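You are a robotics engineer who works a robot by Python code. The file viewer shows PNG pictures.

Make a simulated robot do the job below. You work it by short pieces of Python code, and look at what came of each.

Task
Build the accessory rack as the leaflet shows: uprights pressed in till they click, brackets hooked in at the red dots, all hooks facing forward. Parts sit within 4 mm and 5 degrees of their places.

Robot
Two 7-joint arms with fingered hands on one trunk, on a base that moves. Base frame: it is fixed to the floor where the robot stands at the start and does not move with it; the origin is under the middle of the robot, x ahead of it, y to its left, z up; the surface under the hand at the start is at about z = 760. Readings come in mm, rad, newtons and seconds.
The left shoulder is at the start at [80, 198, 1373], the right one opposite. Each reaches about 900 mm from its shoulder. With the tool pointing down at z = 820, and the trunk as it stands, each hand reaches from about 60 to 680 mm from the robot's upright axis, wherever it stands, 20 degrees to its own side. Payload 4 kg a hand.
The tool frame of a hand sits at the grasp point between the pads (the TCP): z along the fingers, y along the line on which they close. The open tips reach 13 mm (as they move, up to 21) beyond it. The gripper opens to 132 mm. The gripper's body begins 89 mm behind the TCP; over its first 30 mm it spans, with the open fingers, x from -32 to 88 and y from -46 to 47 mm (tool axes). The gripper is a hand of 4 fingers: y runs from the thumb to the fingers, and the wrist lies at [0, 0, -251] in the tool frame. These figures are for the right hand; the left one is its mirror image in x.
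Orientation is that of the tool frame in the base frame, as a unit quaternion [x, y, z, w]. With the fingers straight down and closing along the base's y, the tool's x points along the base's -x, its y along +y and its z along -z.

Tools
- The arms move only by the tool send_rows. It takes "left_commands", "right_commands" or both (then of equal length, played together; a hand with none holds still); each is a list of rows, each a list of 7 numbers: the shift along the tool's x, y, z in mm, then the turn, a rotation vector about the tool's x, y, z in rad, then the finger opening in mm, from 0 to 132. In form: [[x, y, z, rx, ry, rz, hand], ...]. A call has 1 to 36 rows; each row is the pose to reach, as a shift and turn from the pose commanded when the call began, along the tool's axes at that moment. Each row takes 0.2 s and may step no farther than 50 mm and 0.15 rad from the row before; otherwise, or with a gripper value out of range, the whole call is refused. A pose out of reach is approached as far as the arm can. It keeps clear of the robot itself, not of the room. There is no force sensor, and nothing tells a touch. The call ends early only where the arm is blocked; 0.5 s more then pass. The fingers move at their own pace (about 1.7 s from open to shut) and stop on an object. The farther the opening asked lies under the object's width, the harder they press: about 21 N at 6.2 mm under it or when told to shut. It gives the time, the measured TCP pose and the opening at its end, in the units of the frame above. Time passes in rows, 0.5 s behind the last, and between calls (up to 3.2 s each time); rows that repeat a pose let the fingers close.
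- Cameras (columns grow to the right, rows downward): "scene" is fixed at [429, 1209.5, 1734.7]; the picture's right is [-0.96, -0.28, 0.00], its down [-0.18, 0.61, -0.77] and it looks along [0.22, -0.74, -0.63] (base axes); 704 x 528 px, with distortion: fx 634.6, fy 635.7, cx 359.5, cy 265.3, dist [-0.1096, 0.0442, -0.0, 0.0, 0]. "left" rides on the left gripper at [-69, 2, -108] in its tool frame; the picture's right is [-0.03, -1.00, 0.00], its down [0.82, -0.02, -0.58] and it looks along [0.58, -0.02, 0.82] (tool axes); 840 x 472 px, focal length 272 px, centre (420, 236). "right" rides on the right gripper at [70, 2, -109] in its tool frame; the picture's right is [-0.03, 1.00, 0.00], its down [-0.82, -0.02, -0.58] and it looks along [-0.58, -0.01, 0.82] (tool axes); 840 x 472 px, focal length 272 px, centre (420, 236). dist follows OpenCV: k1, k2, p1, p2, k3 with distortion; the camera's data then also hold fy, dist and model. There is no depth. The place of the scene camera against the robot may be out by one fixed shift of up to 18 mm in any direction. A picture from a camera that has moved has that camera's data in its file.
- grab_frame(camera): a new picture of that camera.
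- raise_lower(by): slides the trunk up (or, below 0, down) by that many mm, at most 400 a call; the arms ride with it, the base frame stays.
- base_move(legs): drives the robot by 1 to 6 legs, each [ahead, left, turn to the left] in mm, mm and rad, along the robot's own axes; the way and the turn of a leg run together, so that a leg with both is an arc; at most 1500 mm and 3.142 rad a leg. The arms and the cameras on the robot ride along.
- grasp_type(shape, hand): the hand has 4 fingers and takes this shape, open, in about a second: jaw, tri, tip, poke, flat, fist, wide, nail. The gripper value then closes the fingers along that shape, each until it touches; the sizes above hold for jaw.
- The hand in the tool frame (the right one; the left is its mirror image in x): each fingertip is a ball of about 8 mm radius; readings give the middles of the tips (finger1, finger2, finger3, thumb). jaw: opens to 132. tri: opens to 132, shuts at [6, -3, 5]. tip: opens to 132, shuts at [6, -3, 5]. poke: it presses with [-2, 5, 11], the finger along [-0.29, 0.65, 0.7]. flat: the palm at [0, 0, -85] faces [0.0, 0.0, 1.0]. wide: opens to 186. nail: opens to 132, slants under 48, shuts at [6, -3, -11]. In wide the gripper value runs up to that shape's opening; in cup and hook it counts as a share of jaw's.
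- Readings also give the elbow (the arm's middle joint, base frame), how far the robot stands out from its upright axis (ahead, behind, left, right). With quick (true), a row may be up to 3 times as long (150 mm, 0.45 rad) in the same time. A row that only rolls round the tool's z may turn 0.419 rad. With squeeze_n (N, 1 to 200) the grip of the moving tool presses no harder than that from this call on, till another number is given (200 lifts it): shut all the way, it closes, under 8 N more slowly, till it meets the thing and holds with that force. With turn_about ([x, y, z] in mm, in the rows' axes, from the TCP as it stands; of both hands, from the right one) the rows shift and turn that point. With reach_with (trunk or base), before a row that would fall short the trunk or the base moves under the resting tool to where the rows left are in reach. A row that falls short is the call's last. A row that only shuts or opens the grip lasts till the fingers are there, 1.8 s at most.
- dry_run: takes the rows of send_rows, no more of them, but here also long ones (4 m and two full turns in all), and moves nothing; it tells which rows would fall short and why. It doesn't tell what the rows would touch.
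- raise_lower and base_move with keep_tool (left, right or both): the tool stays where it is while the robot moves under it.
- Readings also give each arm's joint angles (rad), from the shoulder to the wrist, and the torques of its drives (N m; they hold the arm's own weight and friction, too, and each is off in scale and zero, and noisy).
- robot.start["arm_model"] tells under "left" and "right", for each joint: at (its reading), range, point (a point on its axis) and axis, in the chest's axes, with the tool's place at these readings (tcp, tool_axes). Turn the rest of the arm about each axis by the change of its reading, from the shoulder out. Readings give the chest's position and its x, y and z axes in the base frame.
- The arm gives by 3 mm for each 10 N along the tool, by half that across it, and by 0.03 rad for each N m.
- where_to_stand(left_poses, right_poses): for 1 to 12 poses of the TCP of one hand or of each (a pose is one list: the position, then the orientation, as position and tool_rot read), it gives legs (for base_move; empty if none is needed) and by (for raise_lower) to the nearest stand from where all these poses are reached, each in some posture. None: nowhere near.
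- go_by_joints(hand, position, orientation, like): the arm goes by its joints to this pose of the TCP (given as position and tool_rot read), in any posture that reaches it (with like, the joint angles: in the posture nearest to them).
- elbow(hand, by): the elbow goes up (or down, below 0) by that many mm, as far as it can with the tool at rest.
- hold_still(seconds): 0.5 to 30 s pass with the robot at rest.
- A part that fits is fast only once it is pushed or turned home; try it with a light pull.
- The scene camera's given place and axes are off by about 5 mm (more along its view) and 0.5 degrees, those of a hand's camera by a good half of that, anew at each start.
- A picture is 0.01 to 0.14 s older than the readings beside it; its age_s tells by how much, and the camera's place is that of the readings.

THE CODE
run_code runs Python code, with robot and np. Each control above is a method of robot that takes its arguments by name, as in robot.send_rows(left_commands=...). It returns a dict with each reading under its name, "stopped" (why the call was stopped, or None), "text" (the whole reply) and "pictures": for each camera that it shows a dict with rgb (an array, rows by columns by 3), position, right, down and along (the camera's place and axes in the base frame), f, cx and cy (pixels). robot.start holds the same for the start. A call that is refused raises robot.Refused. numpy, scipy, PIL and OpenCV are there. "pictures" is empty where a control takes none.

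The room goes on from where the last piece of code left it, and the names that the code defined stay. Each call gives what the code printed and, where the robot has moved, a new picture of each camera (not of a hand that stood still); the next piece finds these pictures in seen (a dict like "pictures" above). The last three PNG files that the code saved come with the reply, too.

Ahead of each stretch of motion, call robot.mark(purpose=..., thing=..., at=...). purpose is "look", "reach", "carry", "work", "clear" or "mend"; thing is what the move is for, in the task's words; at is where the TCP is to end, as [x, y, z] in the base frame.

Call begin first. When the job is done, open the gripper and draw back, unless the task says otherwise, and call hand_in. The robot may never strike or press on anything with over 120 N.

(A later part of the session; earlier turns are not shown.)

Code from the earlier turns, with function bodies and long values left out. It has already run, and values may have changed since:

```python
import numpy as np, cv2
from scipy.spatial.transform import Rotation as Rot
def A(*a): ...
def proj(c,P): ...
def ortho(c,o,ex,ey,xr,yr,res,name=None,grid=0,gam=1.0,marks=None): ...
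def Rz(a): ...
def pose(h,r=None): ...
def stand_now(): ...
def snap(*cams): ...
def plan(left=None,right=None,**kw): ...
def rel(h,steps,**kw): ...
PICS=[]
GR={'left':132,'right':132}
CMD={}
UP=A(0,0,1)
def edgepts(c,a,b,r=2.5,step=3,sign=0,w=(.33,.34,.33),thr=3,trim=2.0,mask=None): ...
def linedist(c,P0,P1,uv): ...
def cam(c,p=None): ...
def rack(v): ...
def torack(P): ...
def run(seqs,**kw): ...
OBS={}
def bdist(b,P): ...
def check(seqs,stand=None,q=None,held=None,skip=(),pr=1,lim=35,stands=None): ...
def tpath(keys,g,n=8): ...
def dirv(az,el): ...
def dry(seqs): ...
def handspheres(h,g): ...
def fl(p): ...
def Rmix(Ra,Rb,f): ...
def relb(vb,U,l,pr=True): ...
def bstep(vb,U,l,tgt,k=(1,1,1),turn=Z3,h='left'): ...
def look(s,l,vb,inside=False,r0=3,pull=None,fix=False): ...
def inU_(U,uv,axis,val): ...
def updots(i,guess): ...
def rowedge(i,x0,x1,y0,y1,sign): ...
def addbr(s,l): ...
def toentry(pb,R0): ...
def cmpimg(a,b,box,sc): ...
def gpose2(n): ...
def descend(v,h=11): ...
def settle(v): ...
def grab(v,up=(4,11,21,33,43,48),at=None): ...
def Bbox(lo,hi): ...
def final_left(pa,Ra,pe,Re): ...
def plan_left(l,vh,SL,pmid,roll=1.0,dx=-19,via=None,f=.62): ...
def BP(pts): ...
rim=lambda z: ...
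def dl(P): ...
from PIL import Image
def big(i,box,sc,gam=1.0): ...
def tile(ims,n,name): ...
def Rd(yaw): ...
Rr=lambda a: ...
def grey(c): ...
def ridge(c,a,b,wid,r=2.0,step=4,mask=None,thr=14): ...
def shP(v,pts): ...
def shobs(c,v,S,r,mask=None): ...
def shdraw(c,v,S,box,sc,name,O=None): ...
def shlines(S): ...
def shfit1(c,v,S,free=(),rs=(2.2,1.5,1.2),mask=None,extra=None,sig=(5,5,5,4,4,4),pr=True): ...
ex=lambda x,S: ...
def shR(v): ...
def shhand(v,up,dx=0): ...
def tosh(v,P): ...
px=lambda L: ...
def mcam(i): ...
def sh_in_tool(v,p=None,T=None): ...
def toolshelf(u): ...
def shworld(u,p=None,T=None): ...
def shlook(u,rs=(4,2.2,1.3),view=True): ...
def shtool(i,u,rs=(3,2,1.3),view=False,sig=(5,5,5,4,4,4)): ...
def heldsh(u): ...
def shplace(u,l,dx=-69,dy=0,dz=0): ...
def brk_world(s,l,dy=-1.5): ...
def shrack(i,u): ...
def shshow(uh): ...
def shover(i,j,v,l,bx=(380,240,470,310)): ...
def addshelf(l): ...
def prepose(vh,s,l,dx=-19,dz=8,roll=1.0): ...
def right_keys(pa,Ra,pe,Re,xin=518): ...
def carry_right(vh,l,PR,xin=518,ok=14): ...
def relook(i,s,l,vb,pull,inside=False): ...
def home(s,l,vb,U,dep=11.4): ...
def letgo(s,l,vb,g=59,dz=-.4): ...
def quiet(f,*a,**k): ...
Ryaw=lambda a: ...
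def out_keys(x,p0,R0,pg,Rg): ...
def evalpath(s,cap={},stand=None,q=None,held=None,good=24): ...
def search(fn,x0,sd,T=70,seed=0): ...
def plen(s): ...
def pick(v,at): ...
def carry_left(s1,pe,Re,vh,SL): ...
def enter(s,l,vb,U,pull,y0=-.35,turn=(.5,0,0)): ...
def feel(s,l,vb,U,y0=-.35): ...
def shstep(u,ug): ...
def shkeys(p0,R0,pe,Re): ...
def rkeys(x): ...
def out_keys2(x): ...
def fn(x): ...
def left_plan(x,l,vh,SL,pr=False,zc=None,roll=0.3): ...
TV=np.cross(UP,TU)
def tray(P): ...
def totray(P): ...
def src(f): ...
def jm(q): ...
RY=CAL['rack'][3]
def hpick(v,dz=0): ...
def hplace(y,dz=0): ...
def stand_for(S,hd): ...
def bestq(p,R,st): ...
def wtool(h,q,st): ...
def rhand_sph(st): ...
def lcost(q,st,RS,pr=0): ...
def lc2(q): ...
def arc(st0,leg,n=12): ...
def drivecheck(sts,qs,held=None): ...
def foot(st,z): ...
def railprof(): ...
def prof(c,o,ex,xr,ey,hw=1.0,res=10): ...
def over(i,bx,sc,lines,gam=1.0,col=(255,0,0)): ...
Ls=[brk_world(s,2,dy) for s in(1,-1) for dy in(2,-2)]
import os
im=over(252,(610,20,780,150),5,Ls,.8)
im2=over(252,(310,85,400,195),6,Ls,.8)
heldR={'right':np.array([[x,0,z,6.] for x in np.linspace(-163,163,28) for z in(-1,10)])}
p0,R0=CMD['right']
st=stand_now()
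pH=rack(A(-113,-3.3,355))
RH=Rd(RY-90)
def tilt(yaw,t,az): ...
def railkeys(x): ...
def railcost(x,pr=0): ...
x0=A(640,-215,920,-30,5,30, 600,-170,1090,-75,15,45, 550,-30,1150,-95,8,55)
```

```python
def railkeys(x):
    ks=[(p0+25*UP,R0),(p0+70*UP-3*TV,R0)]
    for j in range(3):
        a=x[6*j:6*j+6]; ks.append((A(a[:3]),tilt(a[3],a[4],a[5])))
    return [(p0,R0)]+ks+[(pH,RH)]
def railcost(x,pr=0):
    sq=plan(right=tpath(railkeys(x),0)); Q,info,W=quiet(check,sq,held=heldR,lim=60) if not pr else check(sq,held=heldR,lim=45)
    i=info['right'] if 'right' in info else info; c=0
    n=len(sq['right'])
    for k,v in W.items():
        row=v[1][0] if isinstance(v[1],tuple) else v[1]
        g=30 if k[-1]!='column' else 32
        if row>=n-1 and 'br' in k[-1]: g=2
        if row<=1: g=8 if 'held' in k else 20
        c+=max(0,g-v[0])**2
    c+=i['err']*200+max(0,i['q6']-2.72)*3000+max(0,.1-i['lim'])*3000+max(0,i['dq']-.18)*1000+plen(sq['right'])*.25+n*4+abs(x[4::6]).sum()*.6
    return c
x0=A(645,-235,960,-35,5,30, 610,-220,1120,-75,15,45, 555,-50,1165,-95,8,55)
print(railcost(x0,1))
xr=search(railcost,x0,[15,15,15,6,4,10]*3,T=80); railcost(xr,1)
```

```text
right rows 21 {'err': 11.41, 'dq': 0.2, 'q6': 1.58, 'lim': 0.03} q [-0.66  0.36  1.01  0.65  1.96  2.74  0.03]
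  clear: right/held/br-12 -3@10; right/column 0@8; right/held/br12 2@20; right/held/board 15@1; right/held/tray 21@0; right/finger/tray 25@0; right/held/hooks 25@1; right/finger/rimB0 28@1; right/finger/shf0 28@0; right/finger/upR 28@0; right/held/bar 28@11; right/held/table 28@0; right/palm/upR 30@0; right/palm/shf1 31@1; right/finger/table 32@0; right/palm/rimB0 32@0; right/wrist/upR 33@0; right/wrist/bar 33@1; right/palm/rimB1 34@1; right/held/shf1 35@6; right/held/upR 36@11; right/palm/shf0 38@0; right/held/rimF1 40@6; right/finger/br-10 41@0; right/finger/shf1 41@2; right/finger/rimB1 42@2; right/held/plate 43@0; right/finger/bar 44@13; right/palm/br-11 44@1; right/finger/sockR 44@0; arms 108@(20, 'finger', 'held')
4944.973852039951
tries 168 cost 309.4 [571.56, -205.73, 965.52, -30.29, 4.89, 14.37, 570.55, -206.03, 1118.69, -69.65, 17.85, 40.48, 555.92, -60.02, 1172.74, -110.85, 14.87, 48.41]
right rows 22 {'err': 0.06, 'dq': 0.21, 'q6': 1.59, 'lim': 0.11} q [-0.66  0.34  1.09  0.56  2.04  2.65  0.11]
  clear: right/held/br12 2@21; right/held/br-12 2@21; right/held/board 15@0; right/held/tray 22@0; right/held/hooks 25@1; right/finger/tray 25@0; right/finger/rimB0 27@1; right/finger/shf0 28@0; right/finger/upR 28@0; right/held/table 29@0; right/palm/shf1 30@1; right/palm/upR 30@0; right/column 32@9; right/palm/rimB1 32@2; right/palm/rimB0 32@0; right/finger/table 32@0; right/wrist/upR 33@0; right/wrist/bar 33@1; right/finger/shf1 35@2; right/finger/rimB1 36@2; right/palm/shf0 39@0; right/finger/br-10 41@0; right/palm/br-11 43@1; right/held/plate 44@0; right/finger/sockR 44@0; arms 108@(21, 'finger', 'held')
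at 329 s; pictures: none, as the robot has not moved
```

```python
rc0=railcost
def rc1(x): return rc0(x)+(x[15]+96.6)**2*.15
xr=search(rc1,xr,[10,10,10,4,3,10]*3,T=85,seed=3)
sq=plan(right=tpath(railkeys(xr),0)); s=sq['right']
check({'right':s[:-2]},held=heldR,lim=36); dry(sq)
for p,R,g in s: print(np.round(p),np.round(torack(p)),round(np.degrees(np.arctan2(R[1,0],R[0,0]))),round(np.degrees(np.arccos(-R[2,2]))),g)
```

```text
tries 177 cost 282.4 [577.19, -199.02, 957.01, -35.22, 4.65, 12.04, 560.72, -211.44, 1111.52, -68.29, 18.08, 40.88, 580.21, -44.69, 1163.79, -100.9, 14.2, 42.68]
right rows 19 {'err': 0.04, 'dq': 0.18, 'q6': 1.58, 'lim': 0.19} q [-0.61  0.12  1.32  0.62  2.02  2.65  0.08]
  clear: right/held/br-12 3@10; right/held/board 15@1; right/held/tray 21@0; right/finger/tray 24@0; right/held/hooks 25@1; right/finger/rimB0 27@1; right/finger/shf0 28@0; right/finger/upR 28@0; right/held/table 28@0; right/palm/rimB1 30@2; right/palm/shf1 30@1; right/palm/upR 30@0; right/finger/table 31@0; right/palm/rimB0 32@0; right/finger/shf1 32@3; right/column 32@2; right/wrist/upR 33@0; right/wrist/bar 33@1; right/finger/rimB1 34@3; right/held/br12 35@18; arms 146@(18, 'finger', 'held')
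DRY ['every row is in reach']
[ 638. -180.  805.] [  18. -244.   39.] -15 0 0.0
[ 637. -182.  843.] [  17. -246.   77.] -15 0 0.0
[ 629. -186.  879.] [  10. -250.  113.] -16 0 0.0
[ 614. -189.  911.] [  -5. -256.  145.] -22 1 0.0
[ 595. -194.  936.] [ -23. -262.  170.] -29 3 0.0
[ 578. -200.  959.] [ -40. -270.  193.] -35 5 0.0
[ 565. -207.  985.] [ -52. -279.  219.] -42 7 0.0
[ 557. -215. 1016.] [ -58. -287.  250.] -49 10 0.0
[ 555. -219. 1049.] [ -61. -292.  283.] -55 13 0.0
[ 556. -219. 1080.] [ -59. -291.  314.] -61 16 0.0
[ 561. -210. 1108.] [ -56. -283.  341.] -67 18 0.0
[ 566. -194. 1129.] [ -52. -266.  363.] -73 19 0.0
[ 573. -171. 1146.] [ -48. -242.  379.] -80 20 0.0
[ 578. -141. 1157.] [ -46. -211.  391.] -87 20 0.0
[ 582. -105. 1164.] [ -47. -175.  398.] -94 18 0.0
[ 581.  -67. 1165.] [ -52. -138.  398.] -98 16 0.0
[ 576.  -30. 1160.] [ -61. -102.  393.] -100 13 0.0
[ 566.    5. 1150.] [-75. -68. 384.] -100 9 0.0
[ 553.   36. 1138.] [-91. -38. 372.] -98 5 0.0
[ 541.   63. 1126.] [-106.  -14.  360.] -97 1 0.0
code273:6: RuntimeWarning: invalid value encountered in arccos
  for p,R,g in s: print(np.round(p),np.round(torack(p)),round(np.degrees(np.arctan2(R[1,0],R[0,0]))),round(np.degrees(np.arccos(-R[2,2]))),g)
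Traceback (most recent call last):
  File "code273", line 6, in <module>
    for p,R,g in s: print(np.round(p),np.round(torack(p)),round(np.degrees(np.arctan2(R[1,0],R[0,0]))),round(np.degrees(np.arccos(-R[2,2]))),g)
                                                                                                       ~~~~~^^^^^^^^^^^^^^^^^^^^^^^^^^^^^^^^
ValueError: cannot convert float NaN to integer
at 329 s; pictures: scene
```

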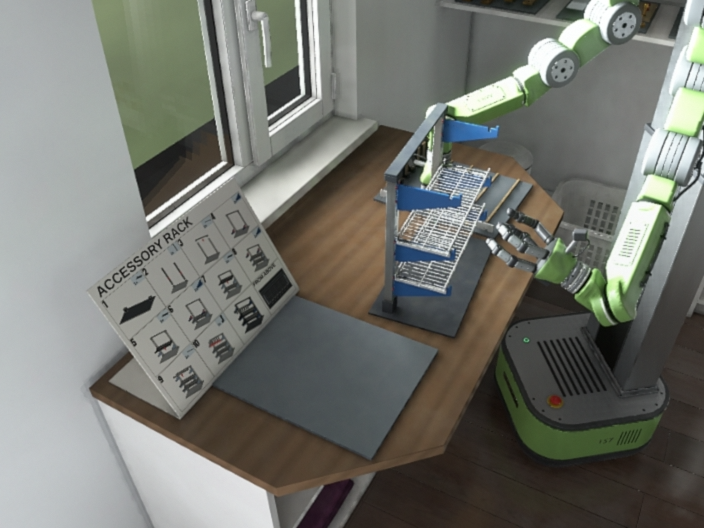

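```python
hs=handspheres('right',4); print(type(hs),[np.shape(a) for a in hs] if isinstance(hs,tuple) else np.shape(hs))
def sweep(h,seq,held=None,start=None,sub=3,keys=None):
    """distance of hand and held spheres to each obstacle, for each sub-step"""
    rows=[start or (*pose(h),GR[h])]+list(seq); P=[];RR=[]
    for a,b in zip(rows[:-1],rows[1:]):
        for f in np.arange(1,sub+1)/sub: P.append(a[0]*(1-f)+b[0]*f); RR.append(Rmix(a[1],b[1],f))
    P=np.array(P); RR=np.array(RR); H_=handspheres(h,max(r_[2] for r_ in rows)); H_=np.array(H_[0] if isinstance(H_,tuple) else H_); out={}
    for nm,Sx in(('hand',H_),('held',held)):
        if Sx is None: continue
        X=np.einsum('nij,mj->nmi',RR,Sx[:,:3])+P[:,None]
        for k,b in OBS.items():
            if keys and k not in keys: continue
            d=(bdist(b,X.reshape(-1,3)).reshape(len(P),-1)-Sx[:,3]).min(1)
            if d.min()<60: out[nm,k]=d
    return P,out
def sweepcost(P,D,g=28,a=(8,.5),b=(2,.35),pr=0):
    """needed clearance grows with the distance from both ends of the way"""
    s=np.linalg.norm(P-P[0],axis=1); e=np.linalg.norm(P-P[-1],axis=1); c=0; msg=[]
    for k,d in D.items():
        need=np.minimum(g,np.minimum(min(d[0],g)-1+np.maximum(0,s-a[0])*a[1]*(1 if d[0]<20 else 0),min(d[-1],g)-1+np.maximum(0,e-b[0])*b[1]))
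        if d[0]<g and d[0]>=20: need=np.minimum(need,d[0]-3)
        v=need-d; j=v.argmax(); c+=max(0,v[j])**2
        mid=(s>45)&(e>45)
        if pr and mid.any() and d[mid].min()<40: msg.append('%s/%s %.0f@%.0f'%(*k,d[mid].min(),np.where(mid)[0][d[mid].argmin()]/3))
    if pr: print('mid-way:',msg)
    return c
def railcost(x,pr=0):
    sq=plan(right=tpath(railkeys(x),0)); s=sq['right']; P,D=sweep('right',s,heldR['right']); c=sweepcost(P,D,pr=pr)
    Q,info,W=quiet(check,sq,lim=45) if not pr else check(sq,lim=30); i=info['right'] if 'right' in info else info
    c+=sum(max(0,30-v[0])**2 for k,v in W.items() if k[-1]=='column' or k[1] in('forearm','elbow','upper'))
    return c+i['err']*200+max(0,i['q6']-2.72)*3000+max(0,.1-i['lim'])*3000+max(0,i['dq']-.18)*1000+plen(s)*.25+len(s)*4+abs(x[4::6]).sum()*.6+(x[15]+96.6)**2*.1
print(railcost(xr,1))
x0=xr.copy(); x0[7]-=35; x0[8]+=15
xr=search(railcost,x0,[12,12,12,5,3,10]*3,T=85,seed=4); railcost(xr,1)
```

```text
<class 'tuple'> [(53, 4), (53,)]
mid-way: ['hand/upR 31@2', 'hand/bar 35@15', 'hand/shf0 29@2', 'hand/rimB0 27@2', 'hand/shf1 30@2', 'hand/rimB1 30@2', 'held/hooks 26@2', 'held/bar 38@15', 'held/shf1 39@7', 'held/rimF1 37@7', 'held/br-12 -4@10', 'held/board 15@2']
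right rows 21 {'err': 0.04, 'dq': 0.18, 'q6': 1.58, 'lim': 0.19} q [-0.66  0.34  1.12  0.53  2.06  2.62  0.13]
  clear: right/finger/tray 24@0; right/finger/rimB0 27@1; right/finger/shf0 28@0; right/finger/upR 28@0; right/column 32@2; arms 121@(20, 'finger', 'finger')
Traceback (most recent call last):
  File "code274", line 32, in <module>
    print(railcost(xr,1))
          ~~~~~~~~^^^^^^
  File "code274", line 30, in railcost
    c+=sum(max(0,30-v[0])**2 for k,v in W.items() if k[-1]=='column' or k[1] in('forearm','elbow','upper'))
       ~~~^^^^^^^^^^^^^^^^^^^^^^^^^^^^^^^^^^^^^^^^^^^^^^^^^^^^^^^^^^^^^^^^^^^^^^^^^^^^^^^^^^^^^^^^^^^^^^^^^
  File "code274", line 30, in <genexpr>
    c+=sum(max(0,30-v[0])**2 for k,v in W.items() if k[-1]=='column' or k[1] in('forearm','elbow','upper'))
                                                                        ~^^^
IndexError: tuple index out of range
at 329 s; pictures: none, as the robot has not moved
```

```python
def armcost(sq,pr=0,stand=None,q=None,q6=2.72):
    Q,info,W=quiet(check,sq,lim=45,stand=stand,q=q) if not pr else check(sq,lim=30,stand=stand,q=q); i=info['right'] if 'right' in info else info
    c=sum(max(0,30-v[0])**2 for k,v in W.items() if len(k)<3 or k[1] in('forearm','elbow','upper'))
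    return c+i['err']*200+max(0,i['q6']-q6)*3000+max(0,.1-i['lim'])*3000+max(0,i['dq']-.18)*1000
def railcost(x,pr=0):
    sq=plan(right=tpath(railkeys(x),0)); s=sq['right']; P,D=sweep('right',s,heldR['right']); c=sweepcost(P,D,pr=pr)
    return c+armcost(sq,pr)+plen(s)*.25+len(s)*4+abs(x[4::6]).sum()*.6+(x[15]+96.6)**2*.1
x0=xr.copy(); x0[7]-=35; x0[8]+=15
xr=search(railcost,x0,[12,12,12,5,3,10]*3,T=90,seed=4); railcost(xr,1)
```

```text
tries 162 cost 527.7 [566.98, -184.41, 983.07, -29.33, 1.75, 42.03, 532.24, -224.42, 1135.59, -72.76, 15.37, 37.32, 558.92, -39.88, 1166.81, -97.51, 14.98, 32.21]
mid-way: ['hand/upR 31@2', 'hand/shf0 29@2', 'hand/rimB0 27@2', 'hand/shf1 26@4', 'hand/rimB1 26@4', 'held/hooks 26@2', 'held/br-12 18@19', 'held/board 16@2']
right rows 22 {'err': 0.04, 'dq': 0.2, 'q6': 1.58, 'lim': 0.1} q [-0.66  0.36  1.02  0.65  1.96  2.73  0.03]
  clear: right/finger/tray 24@0; right/finger/shf1 25@3; right/finger/rimB0 26@1; right/finger/rimB1 26@3; right/finger/shf0 28@0; right/finger/upR 28@0; right/palm/rimB1 28@2; right/column 33@2; arms 121@(21, 'finger', 'finger')
at 329 s; pictures: none, as the robot has not moved
```

```python
x0=xr.copy(); x0[1]-=25; x0[7]-=10
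xr2=search(railcost,x0,[10,10,10,4,3,10]*3,T=90,seed=5); railcost(xr2,1)
def listrows(s):
    for p,R,g in s: print(np.round(p),np.round(torack(p)),round(np.degrees(np.arctan2(R[1,0],R[0,0]))),round(np.degrees(np.arccos(min(1,-R[2,2])))),round(g))
sq=plan(right=tpath(railkeys(xr2),0)); listrows(sq['right'])
```

```text
tries 152 cost 513.6 [552.26, -192.74, 981.32, -28.6, 3.97, 40.23, 538.28, -231.47, 1132.92, -73.53, 13.63, 43.31, 576.75, -52.65, 1172.33, -99.09, 19.32, 16.76]
mid-way: ['hand/upR 31@2', 'hand/shf0 29@2', 'hand/rimB0 27@2', 'hand/shf1 29@2', 'hand/rimB1 29@2', 'held/hooks 26@2', 'held/br-12 20@20', 'held/board 15@2']
right rows 23 {'err': 0.04, 'dq': 0.18, 'q6': 1.58, 'lim': 0.11} q [-0.66  0.36  1.02  0.65  1.97  2.73  0.04]
  clear: right/finger/tray 24@0; right/finger/rimB0 26@1; right/finger/shf0 28@0; right/finger/upR 28@0; right/column 29@11; right/finger/shf1 29@3; right/palm/rimB1 29@2; arms 121@(22, 'finger', 'finger')
[ 638. -180.  805.] [  18. -244.   39.] -15 0 0
[ 636. -182.  843.] [  16. -246.   76.] -15 0 0
[ 629. -184.  879.] [   9. -249.  113.] -15 0 0
[ 612. -185.  913.] [  -7. -252.  147.] -17 1 0
[ 589. -187.  943.] [ -30. -256.  176.] -21 2 0
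[ 564. -191.  970.] [ -55. -263.  204.] -26 3 0
[ 543. -200.  998.] [ -75. -274.  232.] -33 5 0
[ 530. -211. 1025.] [ -87. -287.  259.] -40 6 0
[ 524. -223. 1050.] [ -91. -299.  284.] -47 7 0
[ 523. -232. 1074.] [ -91. -309.  307.] -53 9 0
[ 526. -237. 1096.] [ -87. -314.  329.] -60 10 0
[ 532. -236. 1116.] [ -81. -312.  350.] -67 12 0
[ 540. -227. 1134.] [ -74. -301.  368.] -74 14 0
[ 550. -206. 1150.] [ -67. -280.  384.] -80 16 0
[ 560. -176. 1163.] [ -61. -248.  396.] -86 19 0
[ 568. -140. 1171.] [ -56. -212.  404.] -91 20 0
[ 574. -103. 1174.] [ -55. -174.  408.] -95 21 0
[ 576.  -65. 1172.] [ -57. -137.  406.] -97 20 0
[ 572.  -28. 1166.] [ -65. -100.  400.] -98 17 0
[ 564.    7. 1154.] [-77. -67. 388.] -98 12 0
[ 553.   38. 1141.] [-92. -37. 374.] -98 6 0
[ 541.   63. 1127.] [-107.  -13.  361.] -97 2 0
[ 536.   74. 1121.] [-113.   -3.  355.] -97 0 0
at 329 s; pictures: none, as the robot has not moved
```

```python
robot.mark(purpose='carry',thing='rail',at=fl(pH))
r=rel('right',[(10*UP,A(0,0,0),0),(26*UP,A(0,0,0),0)],squeeze_n=10)
print(r['right_fingertips'],r['right_gripper_width'])
_=snap('right'); i=len(PICS)-1
ims=[]
for j in (258,i): ims.append(np.array(ortho(mcam(j),A(0,0,-6.4),A(1,0,0),A(0,-1,0),(-140,80),(-12,12),7,grid=10,gam=2.0)))
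tile(ims,1,'a.png')
```

```text
right p [ 641.8 -181.6  807.9] err [ 3.52 -1.57 -1.6 ] rot deg [ 0.    0.03 -0.21] w 7.9
[[17.9, 5.7, 2.6], [-18.1, 6.1, 3.4], [-18.6, -10.0, 3.9], [17.7, -8.5, 3.6]] 7.9
pic 259 right
at 330 s; pictures: scene, right, a.png
```

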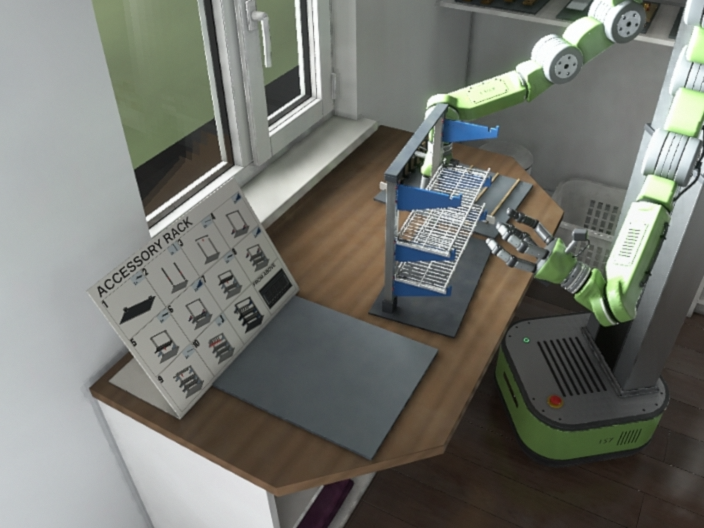

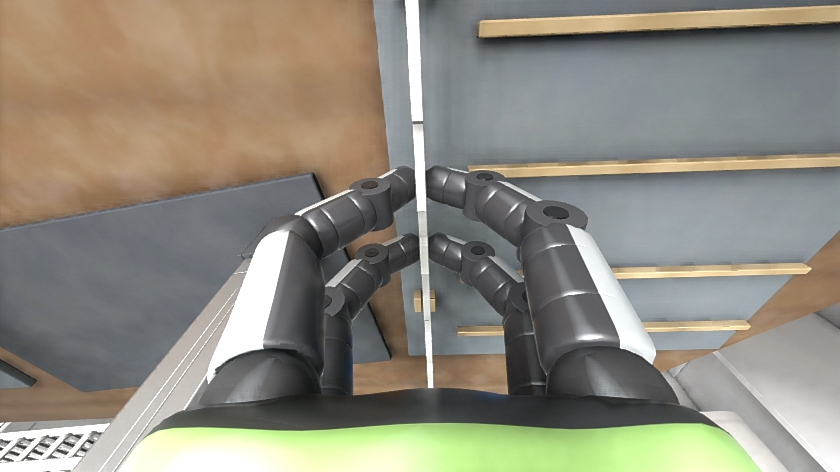

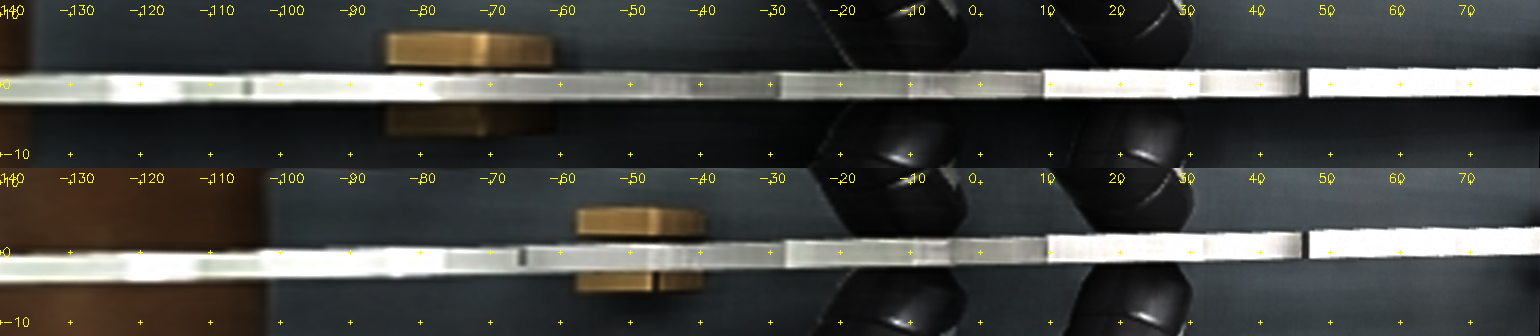

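```python
p0,R0=pose('right'); RH=Rd(RY-91); pH=rack(A(-113,-3.5,357))
def railkeys(x):
    ks=[(p0+44*UP-3*TV,R0)]
    for j in range(3):
        a=x[6*j:6*j+6]; ks.append((A(a[:3]),tilt(a[3],a[4],a[5])))
    return [(p0,R0)]+ks+[(pH,RH)]
railcost(xr2,1); sq=plan(right=tpath(railkeys(xr2),0)); P,D=sweep('right',sq['right'],heldR['right'])
mn={k:round(d.min()) for k,d in D.items() if d.min()<25}; print(mn)
if all(v>=12 or 'br' in k[1] for k,v in mn.items()):
    r=run(sq); print(np.round(r['right_joint angles'],2),r['right_fingertips'])
    _=snap('right','left')
```

```text
mid-way: ['hand/upR 34@2', 'hand/rimB0 36@2', 'hand/shf1 30@3', 'hand/rimB1 31@2', 'held/hooks 37@2', 'held/br-12 18@20', 'held/br12 37@20', 'held/board 32@2']
right rows 22 {'err': 0.04, 'dq': 0.19, 'q6': 1.66, 'lim': 0.11} q [-0.66  0.36  1.02  0.65  1.96  2.74  0.05]
  clear: right/column 29@10; right/finger/rimB0 29@0; arms 122@(21, 'finger', 'finger')
{('held', 'hooks'): 24, ('held', 'br-12'): 4, ('held', 'br12'): 4, ('held', 'board'): 13}
right err [-6.78 -1.17 -0.84] rot deg [-0.11 -0.4   0.24] w 7.9
[-0.67  0.31  1.16  0.52  2.05  2.62  0.15] [[17.9, 5.7, 2.6], [-18.1, 6.1, 3.4], [-18.6, -10.0, 3.9], [17.7, -8.5, 3.6]]
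pic 260 right
pic 261 left
at 335 s; pictures: scene, right
```

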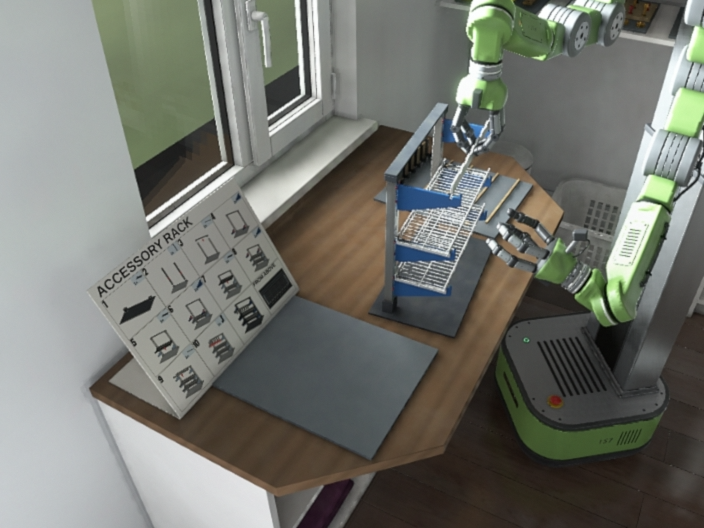

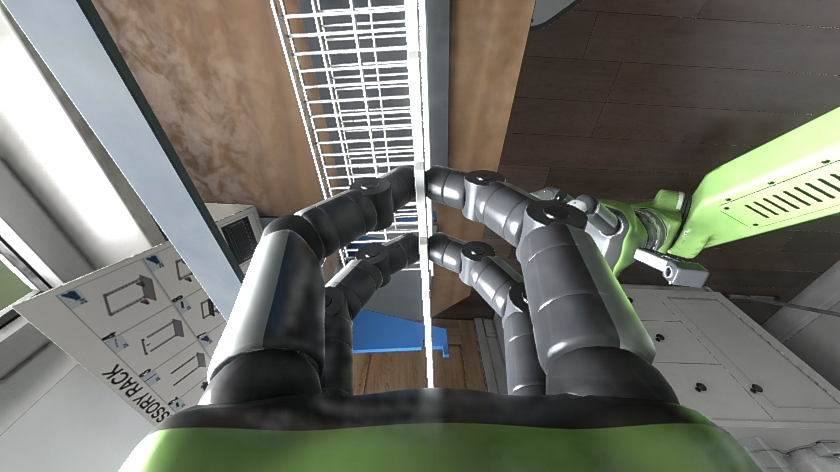

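```python
tile([big(261,(300,0,800,190),3.6,.8)],1,'a.png')
tile([big(260,(390,315,470,395),11,1.),big(261,(660,5,770,95),9,.8)],2,'b.png')
print(np.round(torack(pose('right')[0]),1))
```

```text
[-119.6   -5.4  356.2]
at 335 s; pictures: a.png, b.png
```

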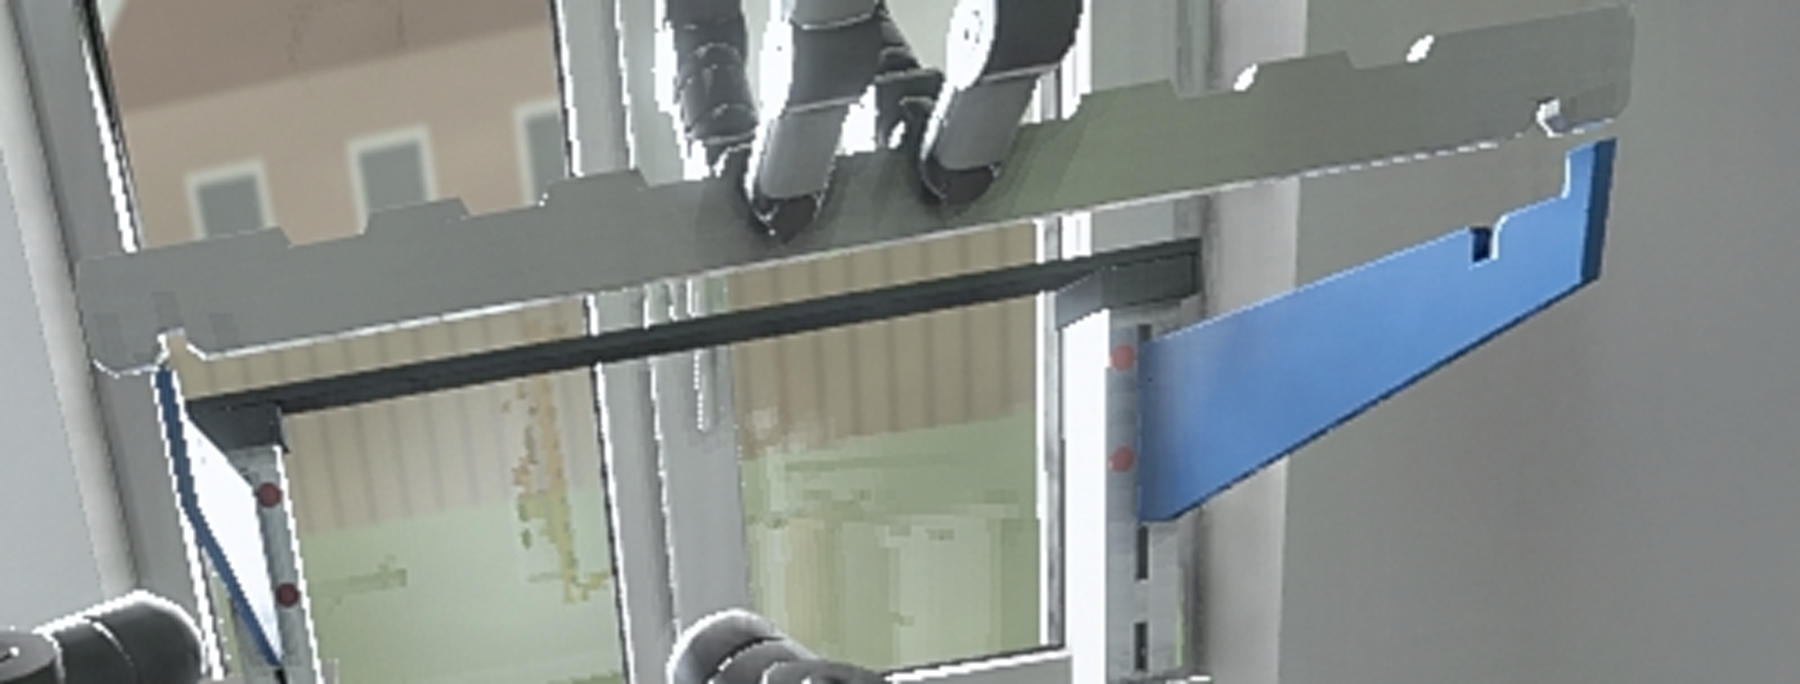

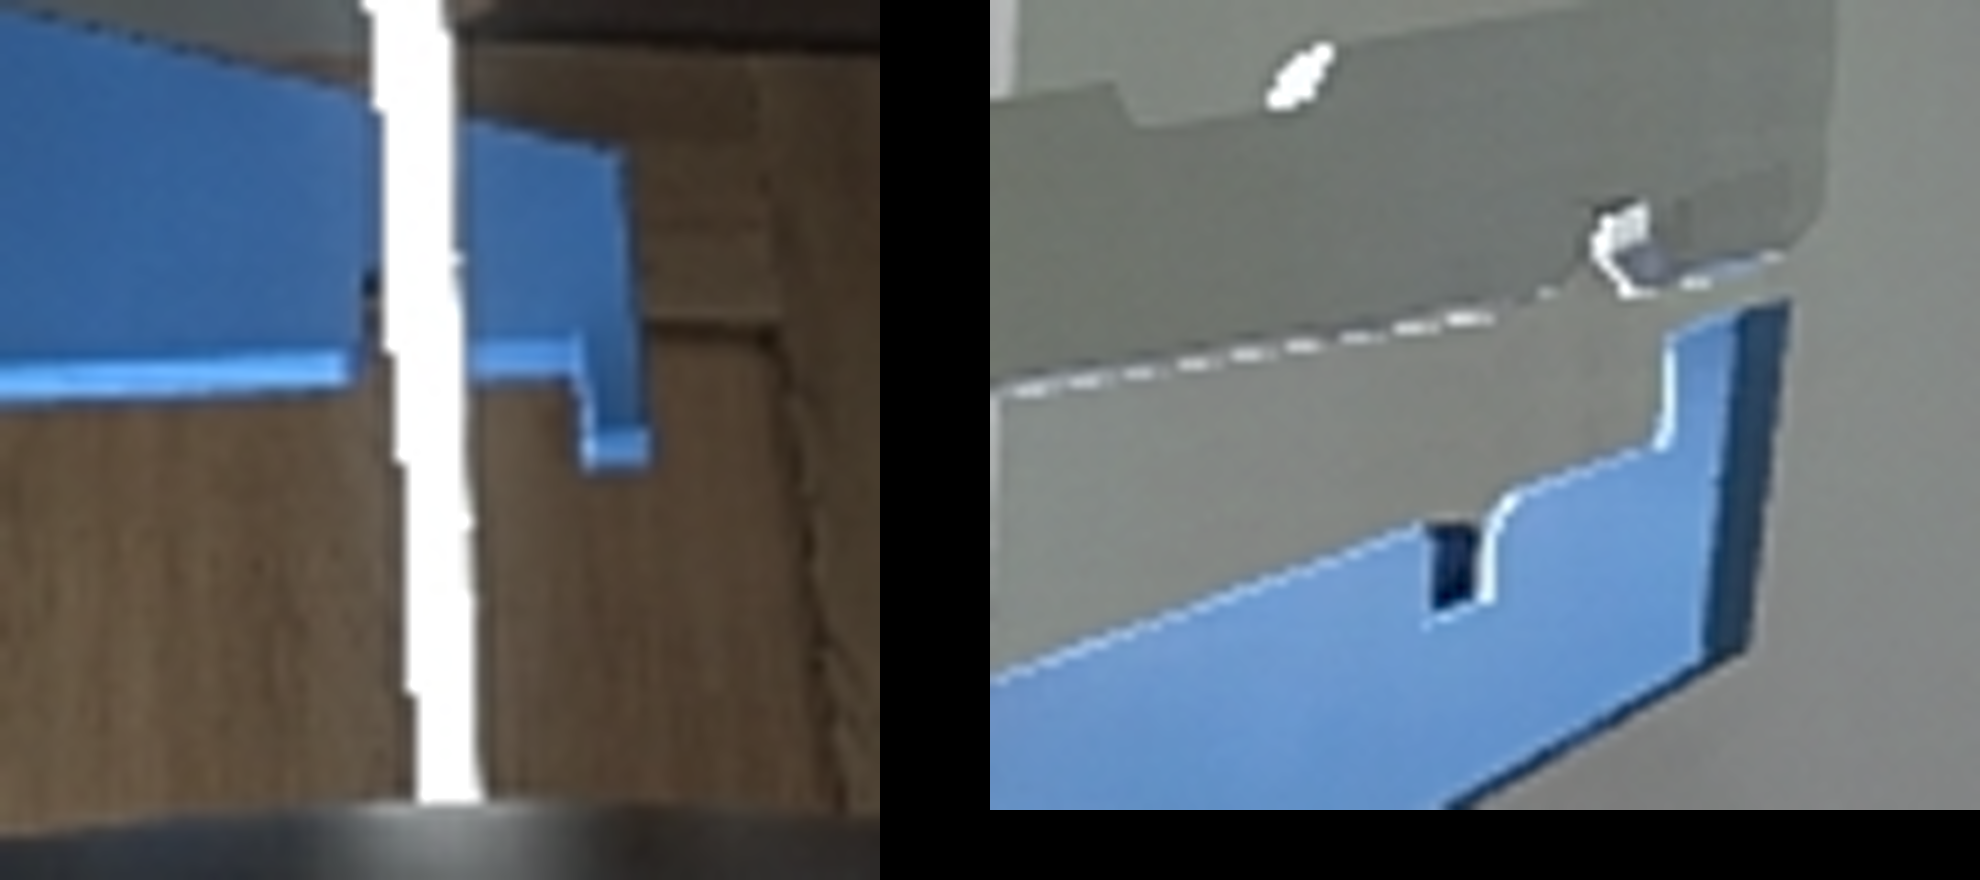

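```python
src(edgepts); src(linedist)
from scipy.optimize import least_squares
def efit(c,model,x0,sd,rs=(4,2.5,1.5,1.2),step=2,thr=3,trim=1.0,mask=None,pr=1,extra=None):
    """model(x) -> list of (P0,P1[,sign]) ; fits x to the nearest picture edges"""
    x=A(x0).copy(); x0=A(x0); sd=A(sd)
    for r_ in rs:
        obs=[]
        for k,sg in enumerate(model(x)):
            a,b=proj(c,sg[0]),proj(c,sg[1])
            if min(a[0],b[0],a[1],b[1])<4 or max(a[0],b[0])>835 or max(a[1],b[1])>467: continue
            e=edgepts(c,a,b,r=r_,step=step,sign=sg[2] if len(sg)>2 else 0,thr=thr,trim=trim,mask=mask)
            if len(e): obs.append((k,np.array(e)))
        def res(x):
            m=model(x); o=[linedist(c,m[k][0],m[k][1],e)/.35*min(1,np.sqrt(12/len(e))) for k,e in obs]
            return np.concatenate(o+[(x-x0)/sd]+([extra(x)] if extra else []))
        f=least_squares(res,x,loss='soft_l1'); x=f.x
    cov=np.linalg.inv(f.jac.T@f.jac)
    if pr: print('fit',np.round(x,2),'sd',np.round(np.sqrt(np.diag(cov)),2),'n',sum(len(e) for k,e in obs),'rms',round(np.sqrt(np.mean(f.fun**2)),2))
    return x
def brP(s,x,u,v,n):
    """x: shift of the notch (rack axes), yaw, pitch; n: +2 left face, -2 right face"""
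    R=Rot.from_rotvec(np.radians([0,x[4],x[3]])).as_matrix(); return rack(A(-113,150*s,327)+x[:3]+R@A(u+105,n,v))
def brR(x):
    f=lambda u,v,n=2: brP(-1,x,u,v,n)
    return [(f(-5,0),f(-100,0)),(f(-110,0),f(-119.5,0)),(f(-120,.5),f(-120,7.5)),(f(-125,7.5),f(-125,-17.5)),(f(-125,7.5,-2),f(-125,-17.5,-2)),(f(-123,-18.7),f(-14,-56.3)),(f(-123,-18.7,-2),f(-14,-56.3,-2)),(f(-102.6,-1.5),f(-102.6,-8)),(f(0,-2),f(0,-55)),(f(-125,8,2),f(-125,8,-2)),(f(-125,-18,2),f(-125,-18,-2))]
def brL(x):
    f=lambda u,v,n=2: brP(1,x,u,v,n)
    return [(f(-125,7.5),f(-125,-17.5)),(f(-125,7.5,-2),f(-125,-17.5,-2)),(f(-123,-18.7),f(-14,-56.3)),(f(-123,-18.7,-2),f(-14,-56.3,-2)),(f(-5,0,-2),f(-100,0,-2)),(f(0,-2,-2),f(0,-55,-2)),(f(-125,8,2),f(-125,8,-2))]
cL=cam(252)
bR=efit(cL,brR,[.8,-2.5,0,.3,-.8],[2,2,2,.6,.6],rs=(2.5,1.5,1.2)); bL=efit(cL,brL,[0,-4,0,.8,-.8],[1,2,2,.6,.6],rs=(2.,1.5,1.2))
tile([over(252,(610,20,780,150),5,[s[:2] for s in brR(bR)],.8),over(252,(310,85,400,195),6,[s[:2] for s in brL(bL)],.8)],2,'a.png')
```

```text
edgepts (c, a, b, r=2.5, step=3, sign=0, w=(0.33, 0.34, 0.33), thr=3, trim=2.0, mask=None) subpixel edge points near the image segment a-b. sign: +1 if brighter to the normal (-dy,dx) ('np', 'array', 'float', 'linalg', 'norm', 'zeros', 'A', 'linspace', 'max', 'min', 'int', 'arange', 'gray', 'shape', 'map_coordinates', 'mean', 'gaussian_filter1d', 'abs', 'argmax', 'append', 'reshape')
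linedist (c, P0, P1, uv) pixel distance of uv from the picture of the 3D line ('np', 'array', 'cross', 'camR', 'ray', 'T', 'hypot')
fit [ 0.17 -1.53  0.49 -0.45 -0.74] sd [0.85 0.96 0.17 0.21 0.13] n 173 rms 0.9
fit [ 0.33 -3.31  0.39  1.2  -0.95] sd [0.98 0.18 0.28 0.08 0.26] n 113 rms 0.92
at 335 s; pictures: a.png
```

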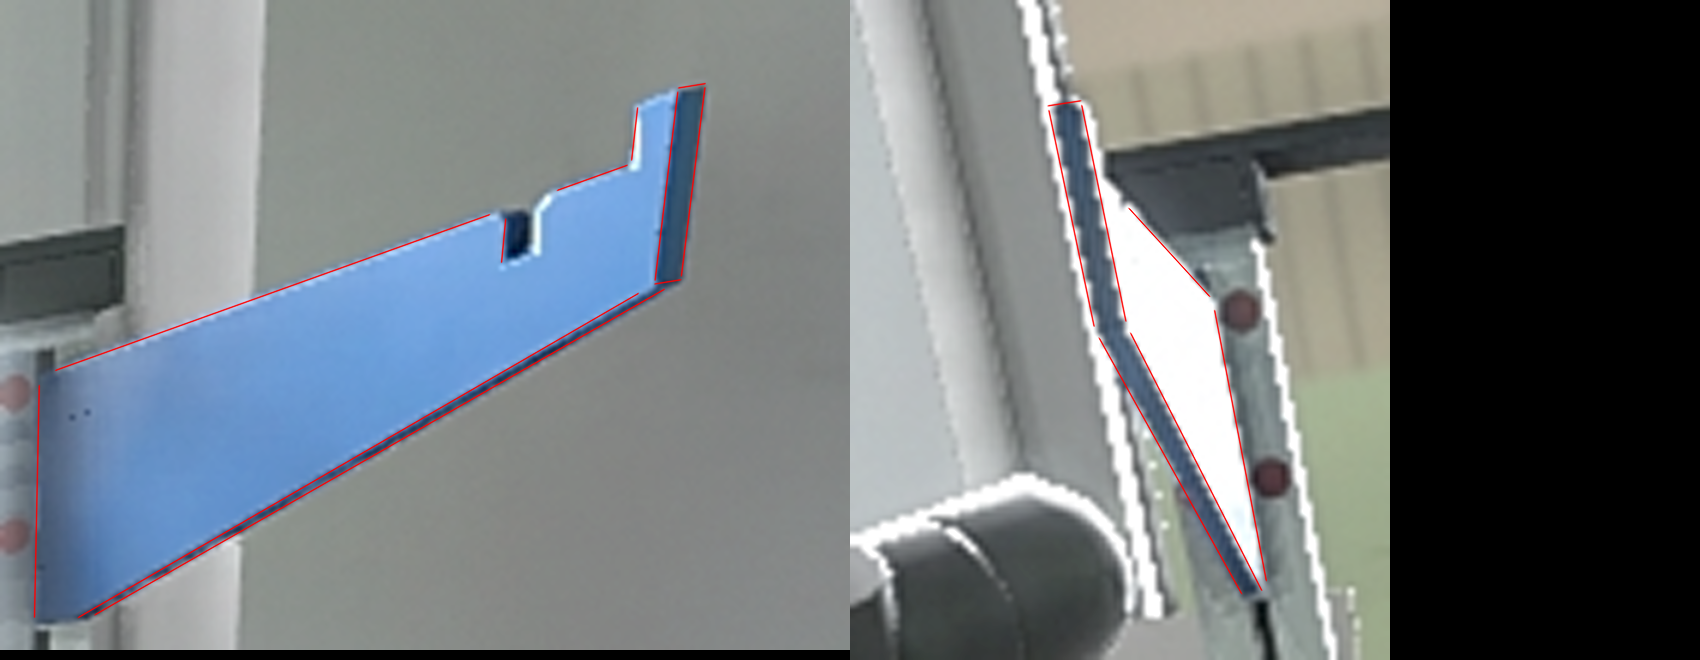

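```python
def rlP(x,n,y,z):
    R=Rot.from_rotvec(np.radians(x[3:6])).as_matrix(); return rack(A(-113,0,335)+x[:3]+R@A(n,y,z))
def railM(x,hide=(-45,45)):
    f=lambda y,z,n=-2: rlP(x,n,y,z); L=[]
    for k in range(-3,4):
        y=38*k
        if not hide[0]<y<hide[1]: L+=[(f(y-7,-4),f(y+7,-4)),(f(y+7.3,-4),f(y+9.3,0)),(f(y-7.3,-4),f(y-9.3,0))]
        if k<3 and not hide[0]<y+19<hide[1]: L+=[(f(y+10,0),f(y+28,0))]
    L+=[(f(125,0),f(164,0)),(f(-125,0),f(-164,0)),(f(168,-4),f(168,-18)),(f(-168,-4),f(-168,-18))]
    L+=[(f(a,-22),f(a+40,-22)) for a in range(-140,140,40)]
    L+=[(f(147.5,-19),f(147.5,-16)),(f(147.5,-16),f(152.5,-16)),(f(144.5,-22),f(147.5,-19))]
    return L
c1=dict(cL); c1['rgb']=PICS[261]['rgb']; c1['id']=261
bR1=efit(c1,brR,bR,[.3,.3,1,.1,.1],rs=(1.5,1.2)); bL1=efit(c1,brL,bL,[.3,1,1,.1,.1],rs=(1.5,1.2))
xR=efit(c1,railM,[-6,-4,26,0,0,0],[1.5,3,3,1,1,.5],rs=(4,2.5,1.5),thr=1.5,trim=.5)
tile([over(c1,(310,0,560,130),7,[s[:2] for s in railM(xR)],.8),over(c1,(520,0,770,90),7,[s[:2] for s in railM(xR)],.8)],1,'a.png')
```

```text
fit [ 0.11 -1.48  0.43 -0.46 -0.74] sd [0.19 0.22 0.07 0.08 0.07] n 178 rms 0.81
fit [ 0.36 -3.31  0.39  1.2  -0.96] sd [0.3  0.09 0.19 0.06 0.09] n 113 rms 0.91
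fit [-7.28 -2.8  25.91  1.81  3.64 -2.78] sd [0.23 0.2  0.14 0.1  0.89 0.25] n 107 rms 2.31
at 335 s; pictures: a.png
```

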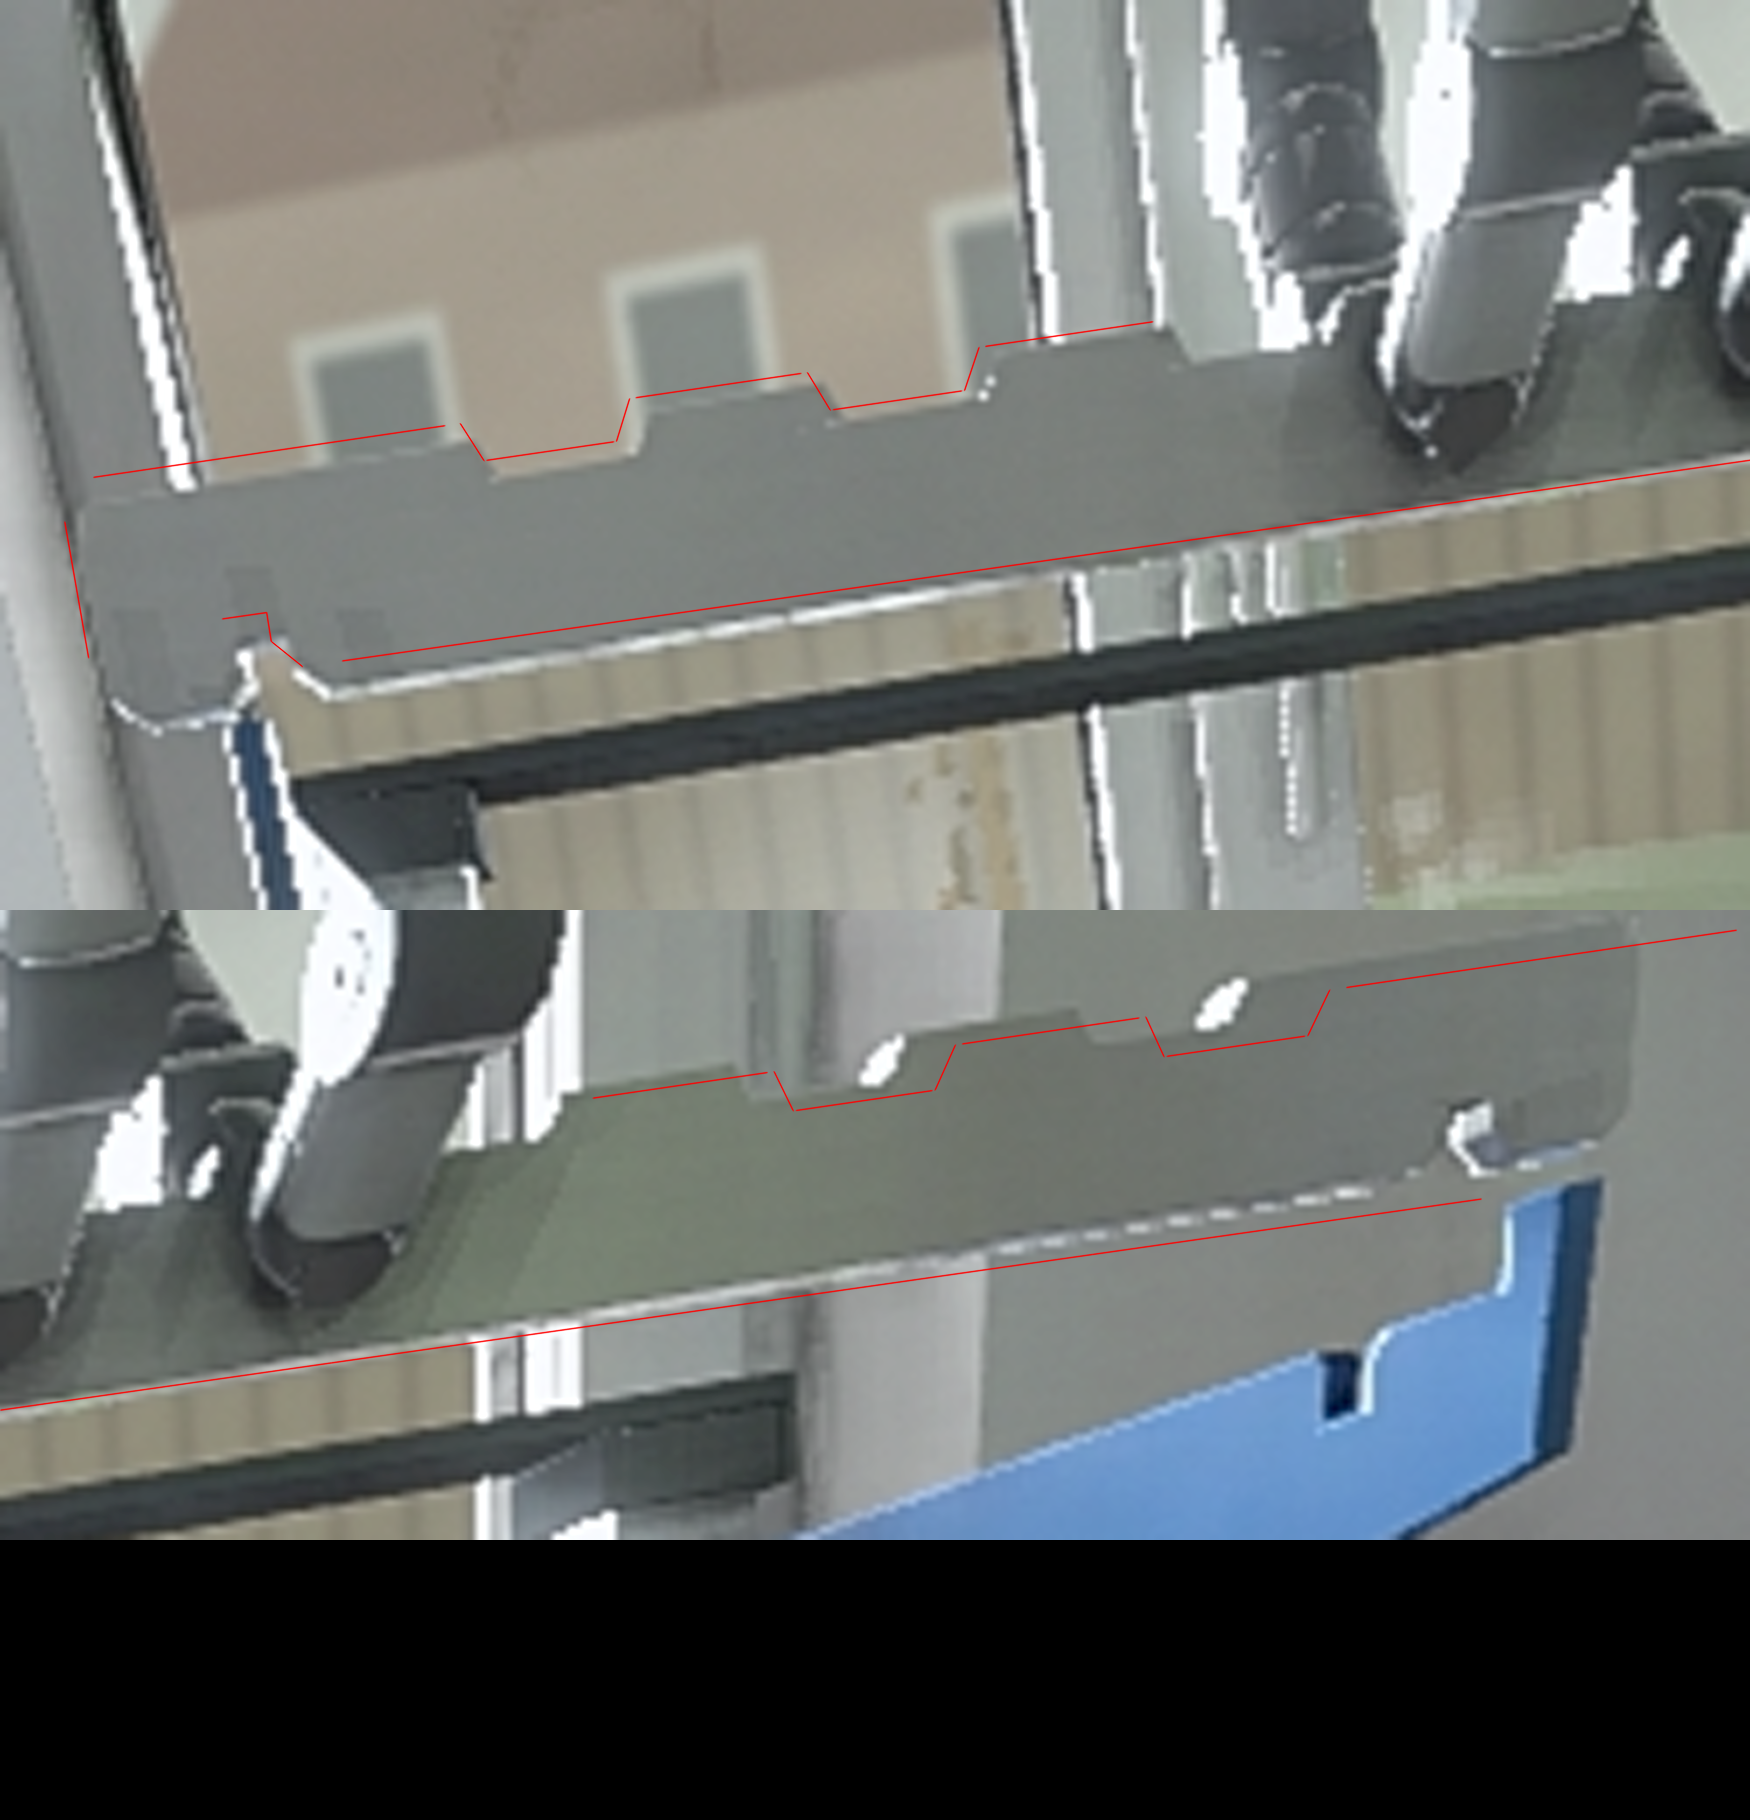

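```python
mp=[((123.3,0),(470,443),310),((121.3,-4),(492,482),310),((106.7,-4),(635,458),310),((104.7,0),(650,413),310),((85.3,0),(822,386),310),((83.3,-4),(843,425),310),((68.7,-4),(985,400),310),((47.3,0),(1172,328),310),((45.3,-4),(1194,364),310),
((152.5,-16),(240,643),310),((147.5,-16),(287,636),310),((144.5,-22),(330,688),310),((-66.7,0),(733,153),520),((-68.7,-4),(750,190),520),((-104.7,0),(1078,98),520),((-106.7,-4),(1097,135),520),((-123.3,0),(1250,68),520),((-152.5,-16),(1492,190),520),((-168,-10),(1636,100),520)]
def rs_(x): return np.r_[np.concatenate([proj(c1,rlP(x,-2,*m))-(A(u)+.5)/7+.5-A(o,0) for m,u,o in mp])/.4,x[4]/.5]
f=least_squares(rs_,[-6,-4,26,0,0,0]); print(np.round(f.x,2),np.round(f.fun[:-1].reshape(-1,2)*.4,1).tolist(),np.round(np.sqrt(np.diag(np.linalg.inv(f.jac.T@f.jac))),2))
xR=efit(c1,railM,f.x,[1.,1,1,.3,.5,.3],rs=(1.3,1.2),thr=1.5,trim=.5)
for s,b in((1,bL1),(-1,bR1)): print(s,'slot top',np.round(torack(rlP(xR,0,150*s,-16)),1),'notch top',np.round(torack(brP(s,b,-105,0,0)),1))
cR=cam(260)
def brLr(x):
    f=lambda u,v,n=-2: brP(1,x,u,v,n)
    return [(f(-40,0,2),f(-100,0,2)),(f(-40,0),f(-100,0)),(f(-120,.5,0),f(-120,7.5,0)),(f(-125,7.5),f(-125,-17.5)),(f(-123,-18.7),f(-112,-22.5)),(f(-98,-27.5),f(-45,-45.6)),(f(-102.6,-1.5),f(-102.6,-8)),(f(-112,0,2),f(-119,0,2))]
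bLr=efit(cR,brLr,bL1,[3,3,3,.3,.3],rs=(4,2.5,1.5),trim=.5)
def railTop(x):
    f=lambda y,n: rlP(x,n,y,0); return [(f(a,n),f(a+16,n)) for a in(-65,-27,49,87,125,141) for n in(-2,2)]
xRr=efit(cR,railTop,xR,[3,.01,.01,.01,.01,1.5],rs=(5,2.5,1.5),trim=.5)
print('right cam: slot',np.round(torack(rlP(xRr,0,150,-16)),1),'notch',np.round(torack(brP(1,bLr,-105,0,0)),1))
tile([over(cR,(340,290,480,395),7,[s[:2] for s in brLr(bLr)+railTop(xRr)]),over(cR,(380,0,460,200),4,[s[:2] for s in railTop(xRr)],2.5)],2,'a.png')
```

```text
[-3.24 -4.31 27.71 -0.41  0.13  0.18] [[0.8, -0.2], [1.3, -0.4], [-0.2, -0.1], [-0.7, 0.0], [0.1, -0.4], [0.5, -0.5], [-0.8, -0.1], [-0.4, -0.4], [-0.3, -0.0], [0.2, 0.6], [-0.1, 0.5], [-0.7, 0.8], [0.2, -0.1], [0.3, 0.2], [0.0, -0.4], [-0.4, -0.1], [-0.6, -0.1], [0.3, 0.1], [0.2, 0.8]] [0.3  0.09 0.13 0.06 0.44 0.13]
fit [-4.18 -3.55 27.21 -0.07  0.26 -0.46] sd [0.28 0.18 0.12 0.1  0.48 0.28] n 51 rms 1.53
1 slot top [-116.1  146.4  346. ] notch top [-112.6  146.7  327.4]
-1 slot top [-118.4 -153.6  346.4] notch top [-112.9 -151.5  327.4]
fit [-1.92  3.24 -3.93  1.28 -0.99] sd [0.15 1.6  1.07 0.27 0.19] n 113 rms 0.62
fit [-4.74 -3.55 27.21 -0.07  0.26  0.33] sd [0.02 0.01 0.01 0.01 0.01 0.02] n 136 rms 1.12
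right cam: slot [-118.7  146.4  346. ] notch [-114.9  153.2  323.1]
at 335 s; pictures: a.png
```

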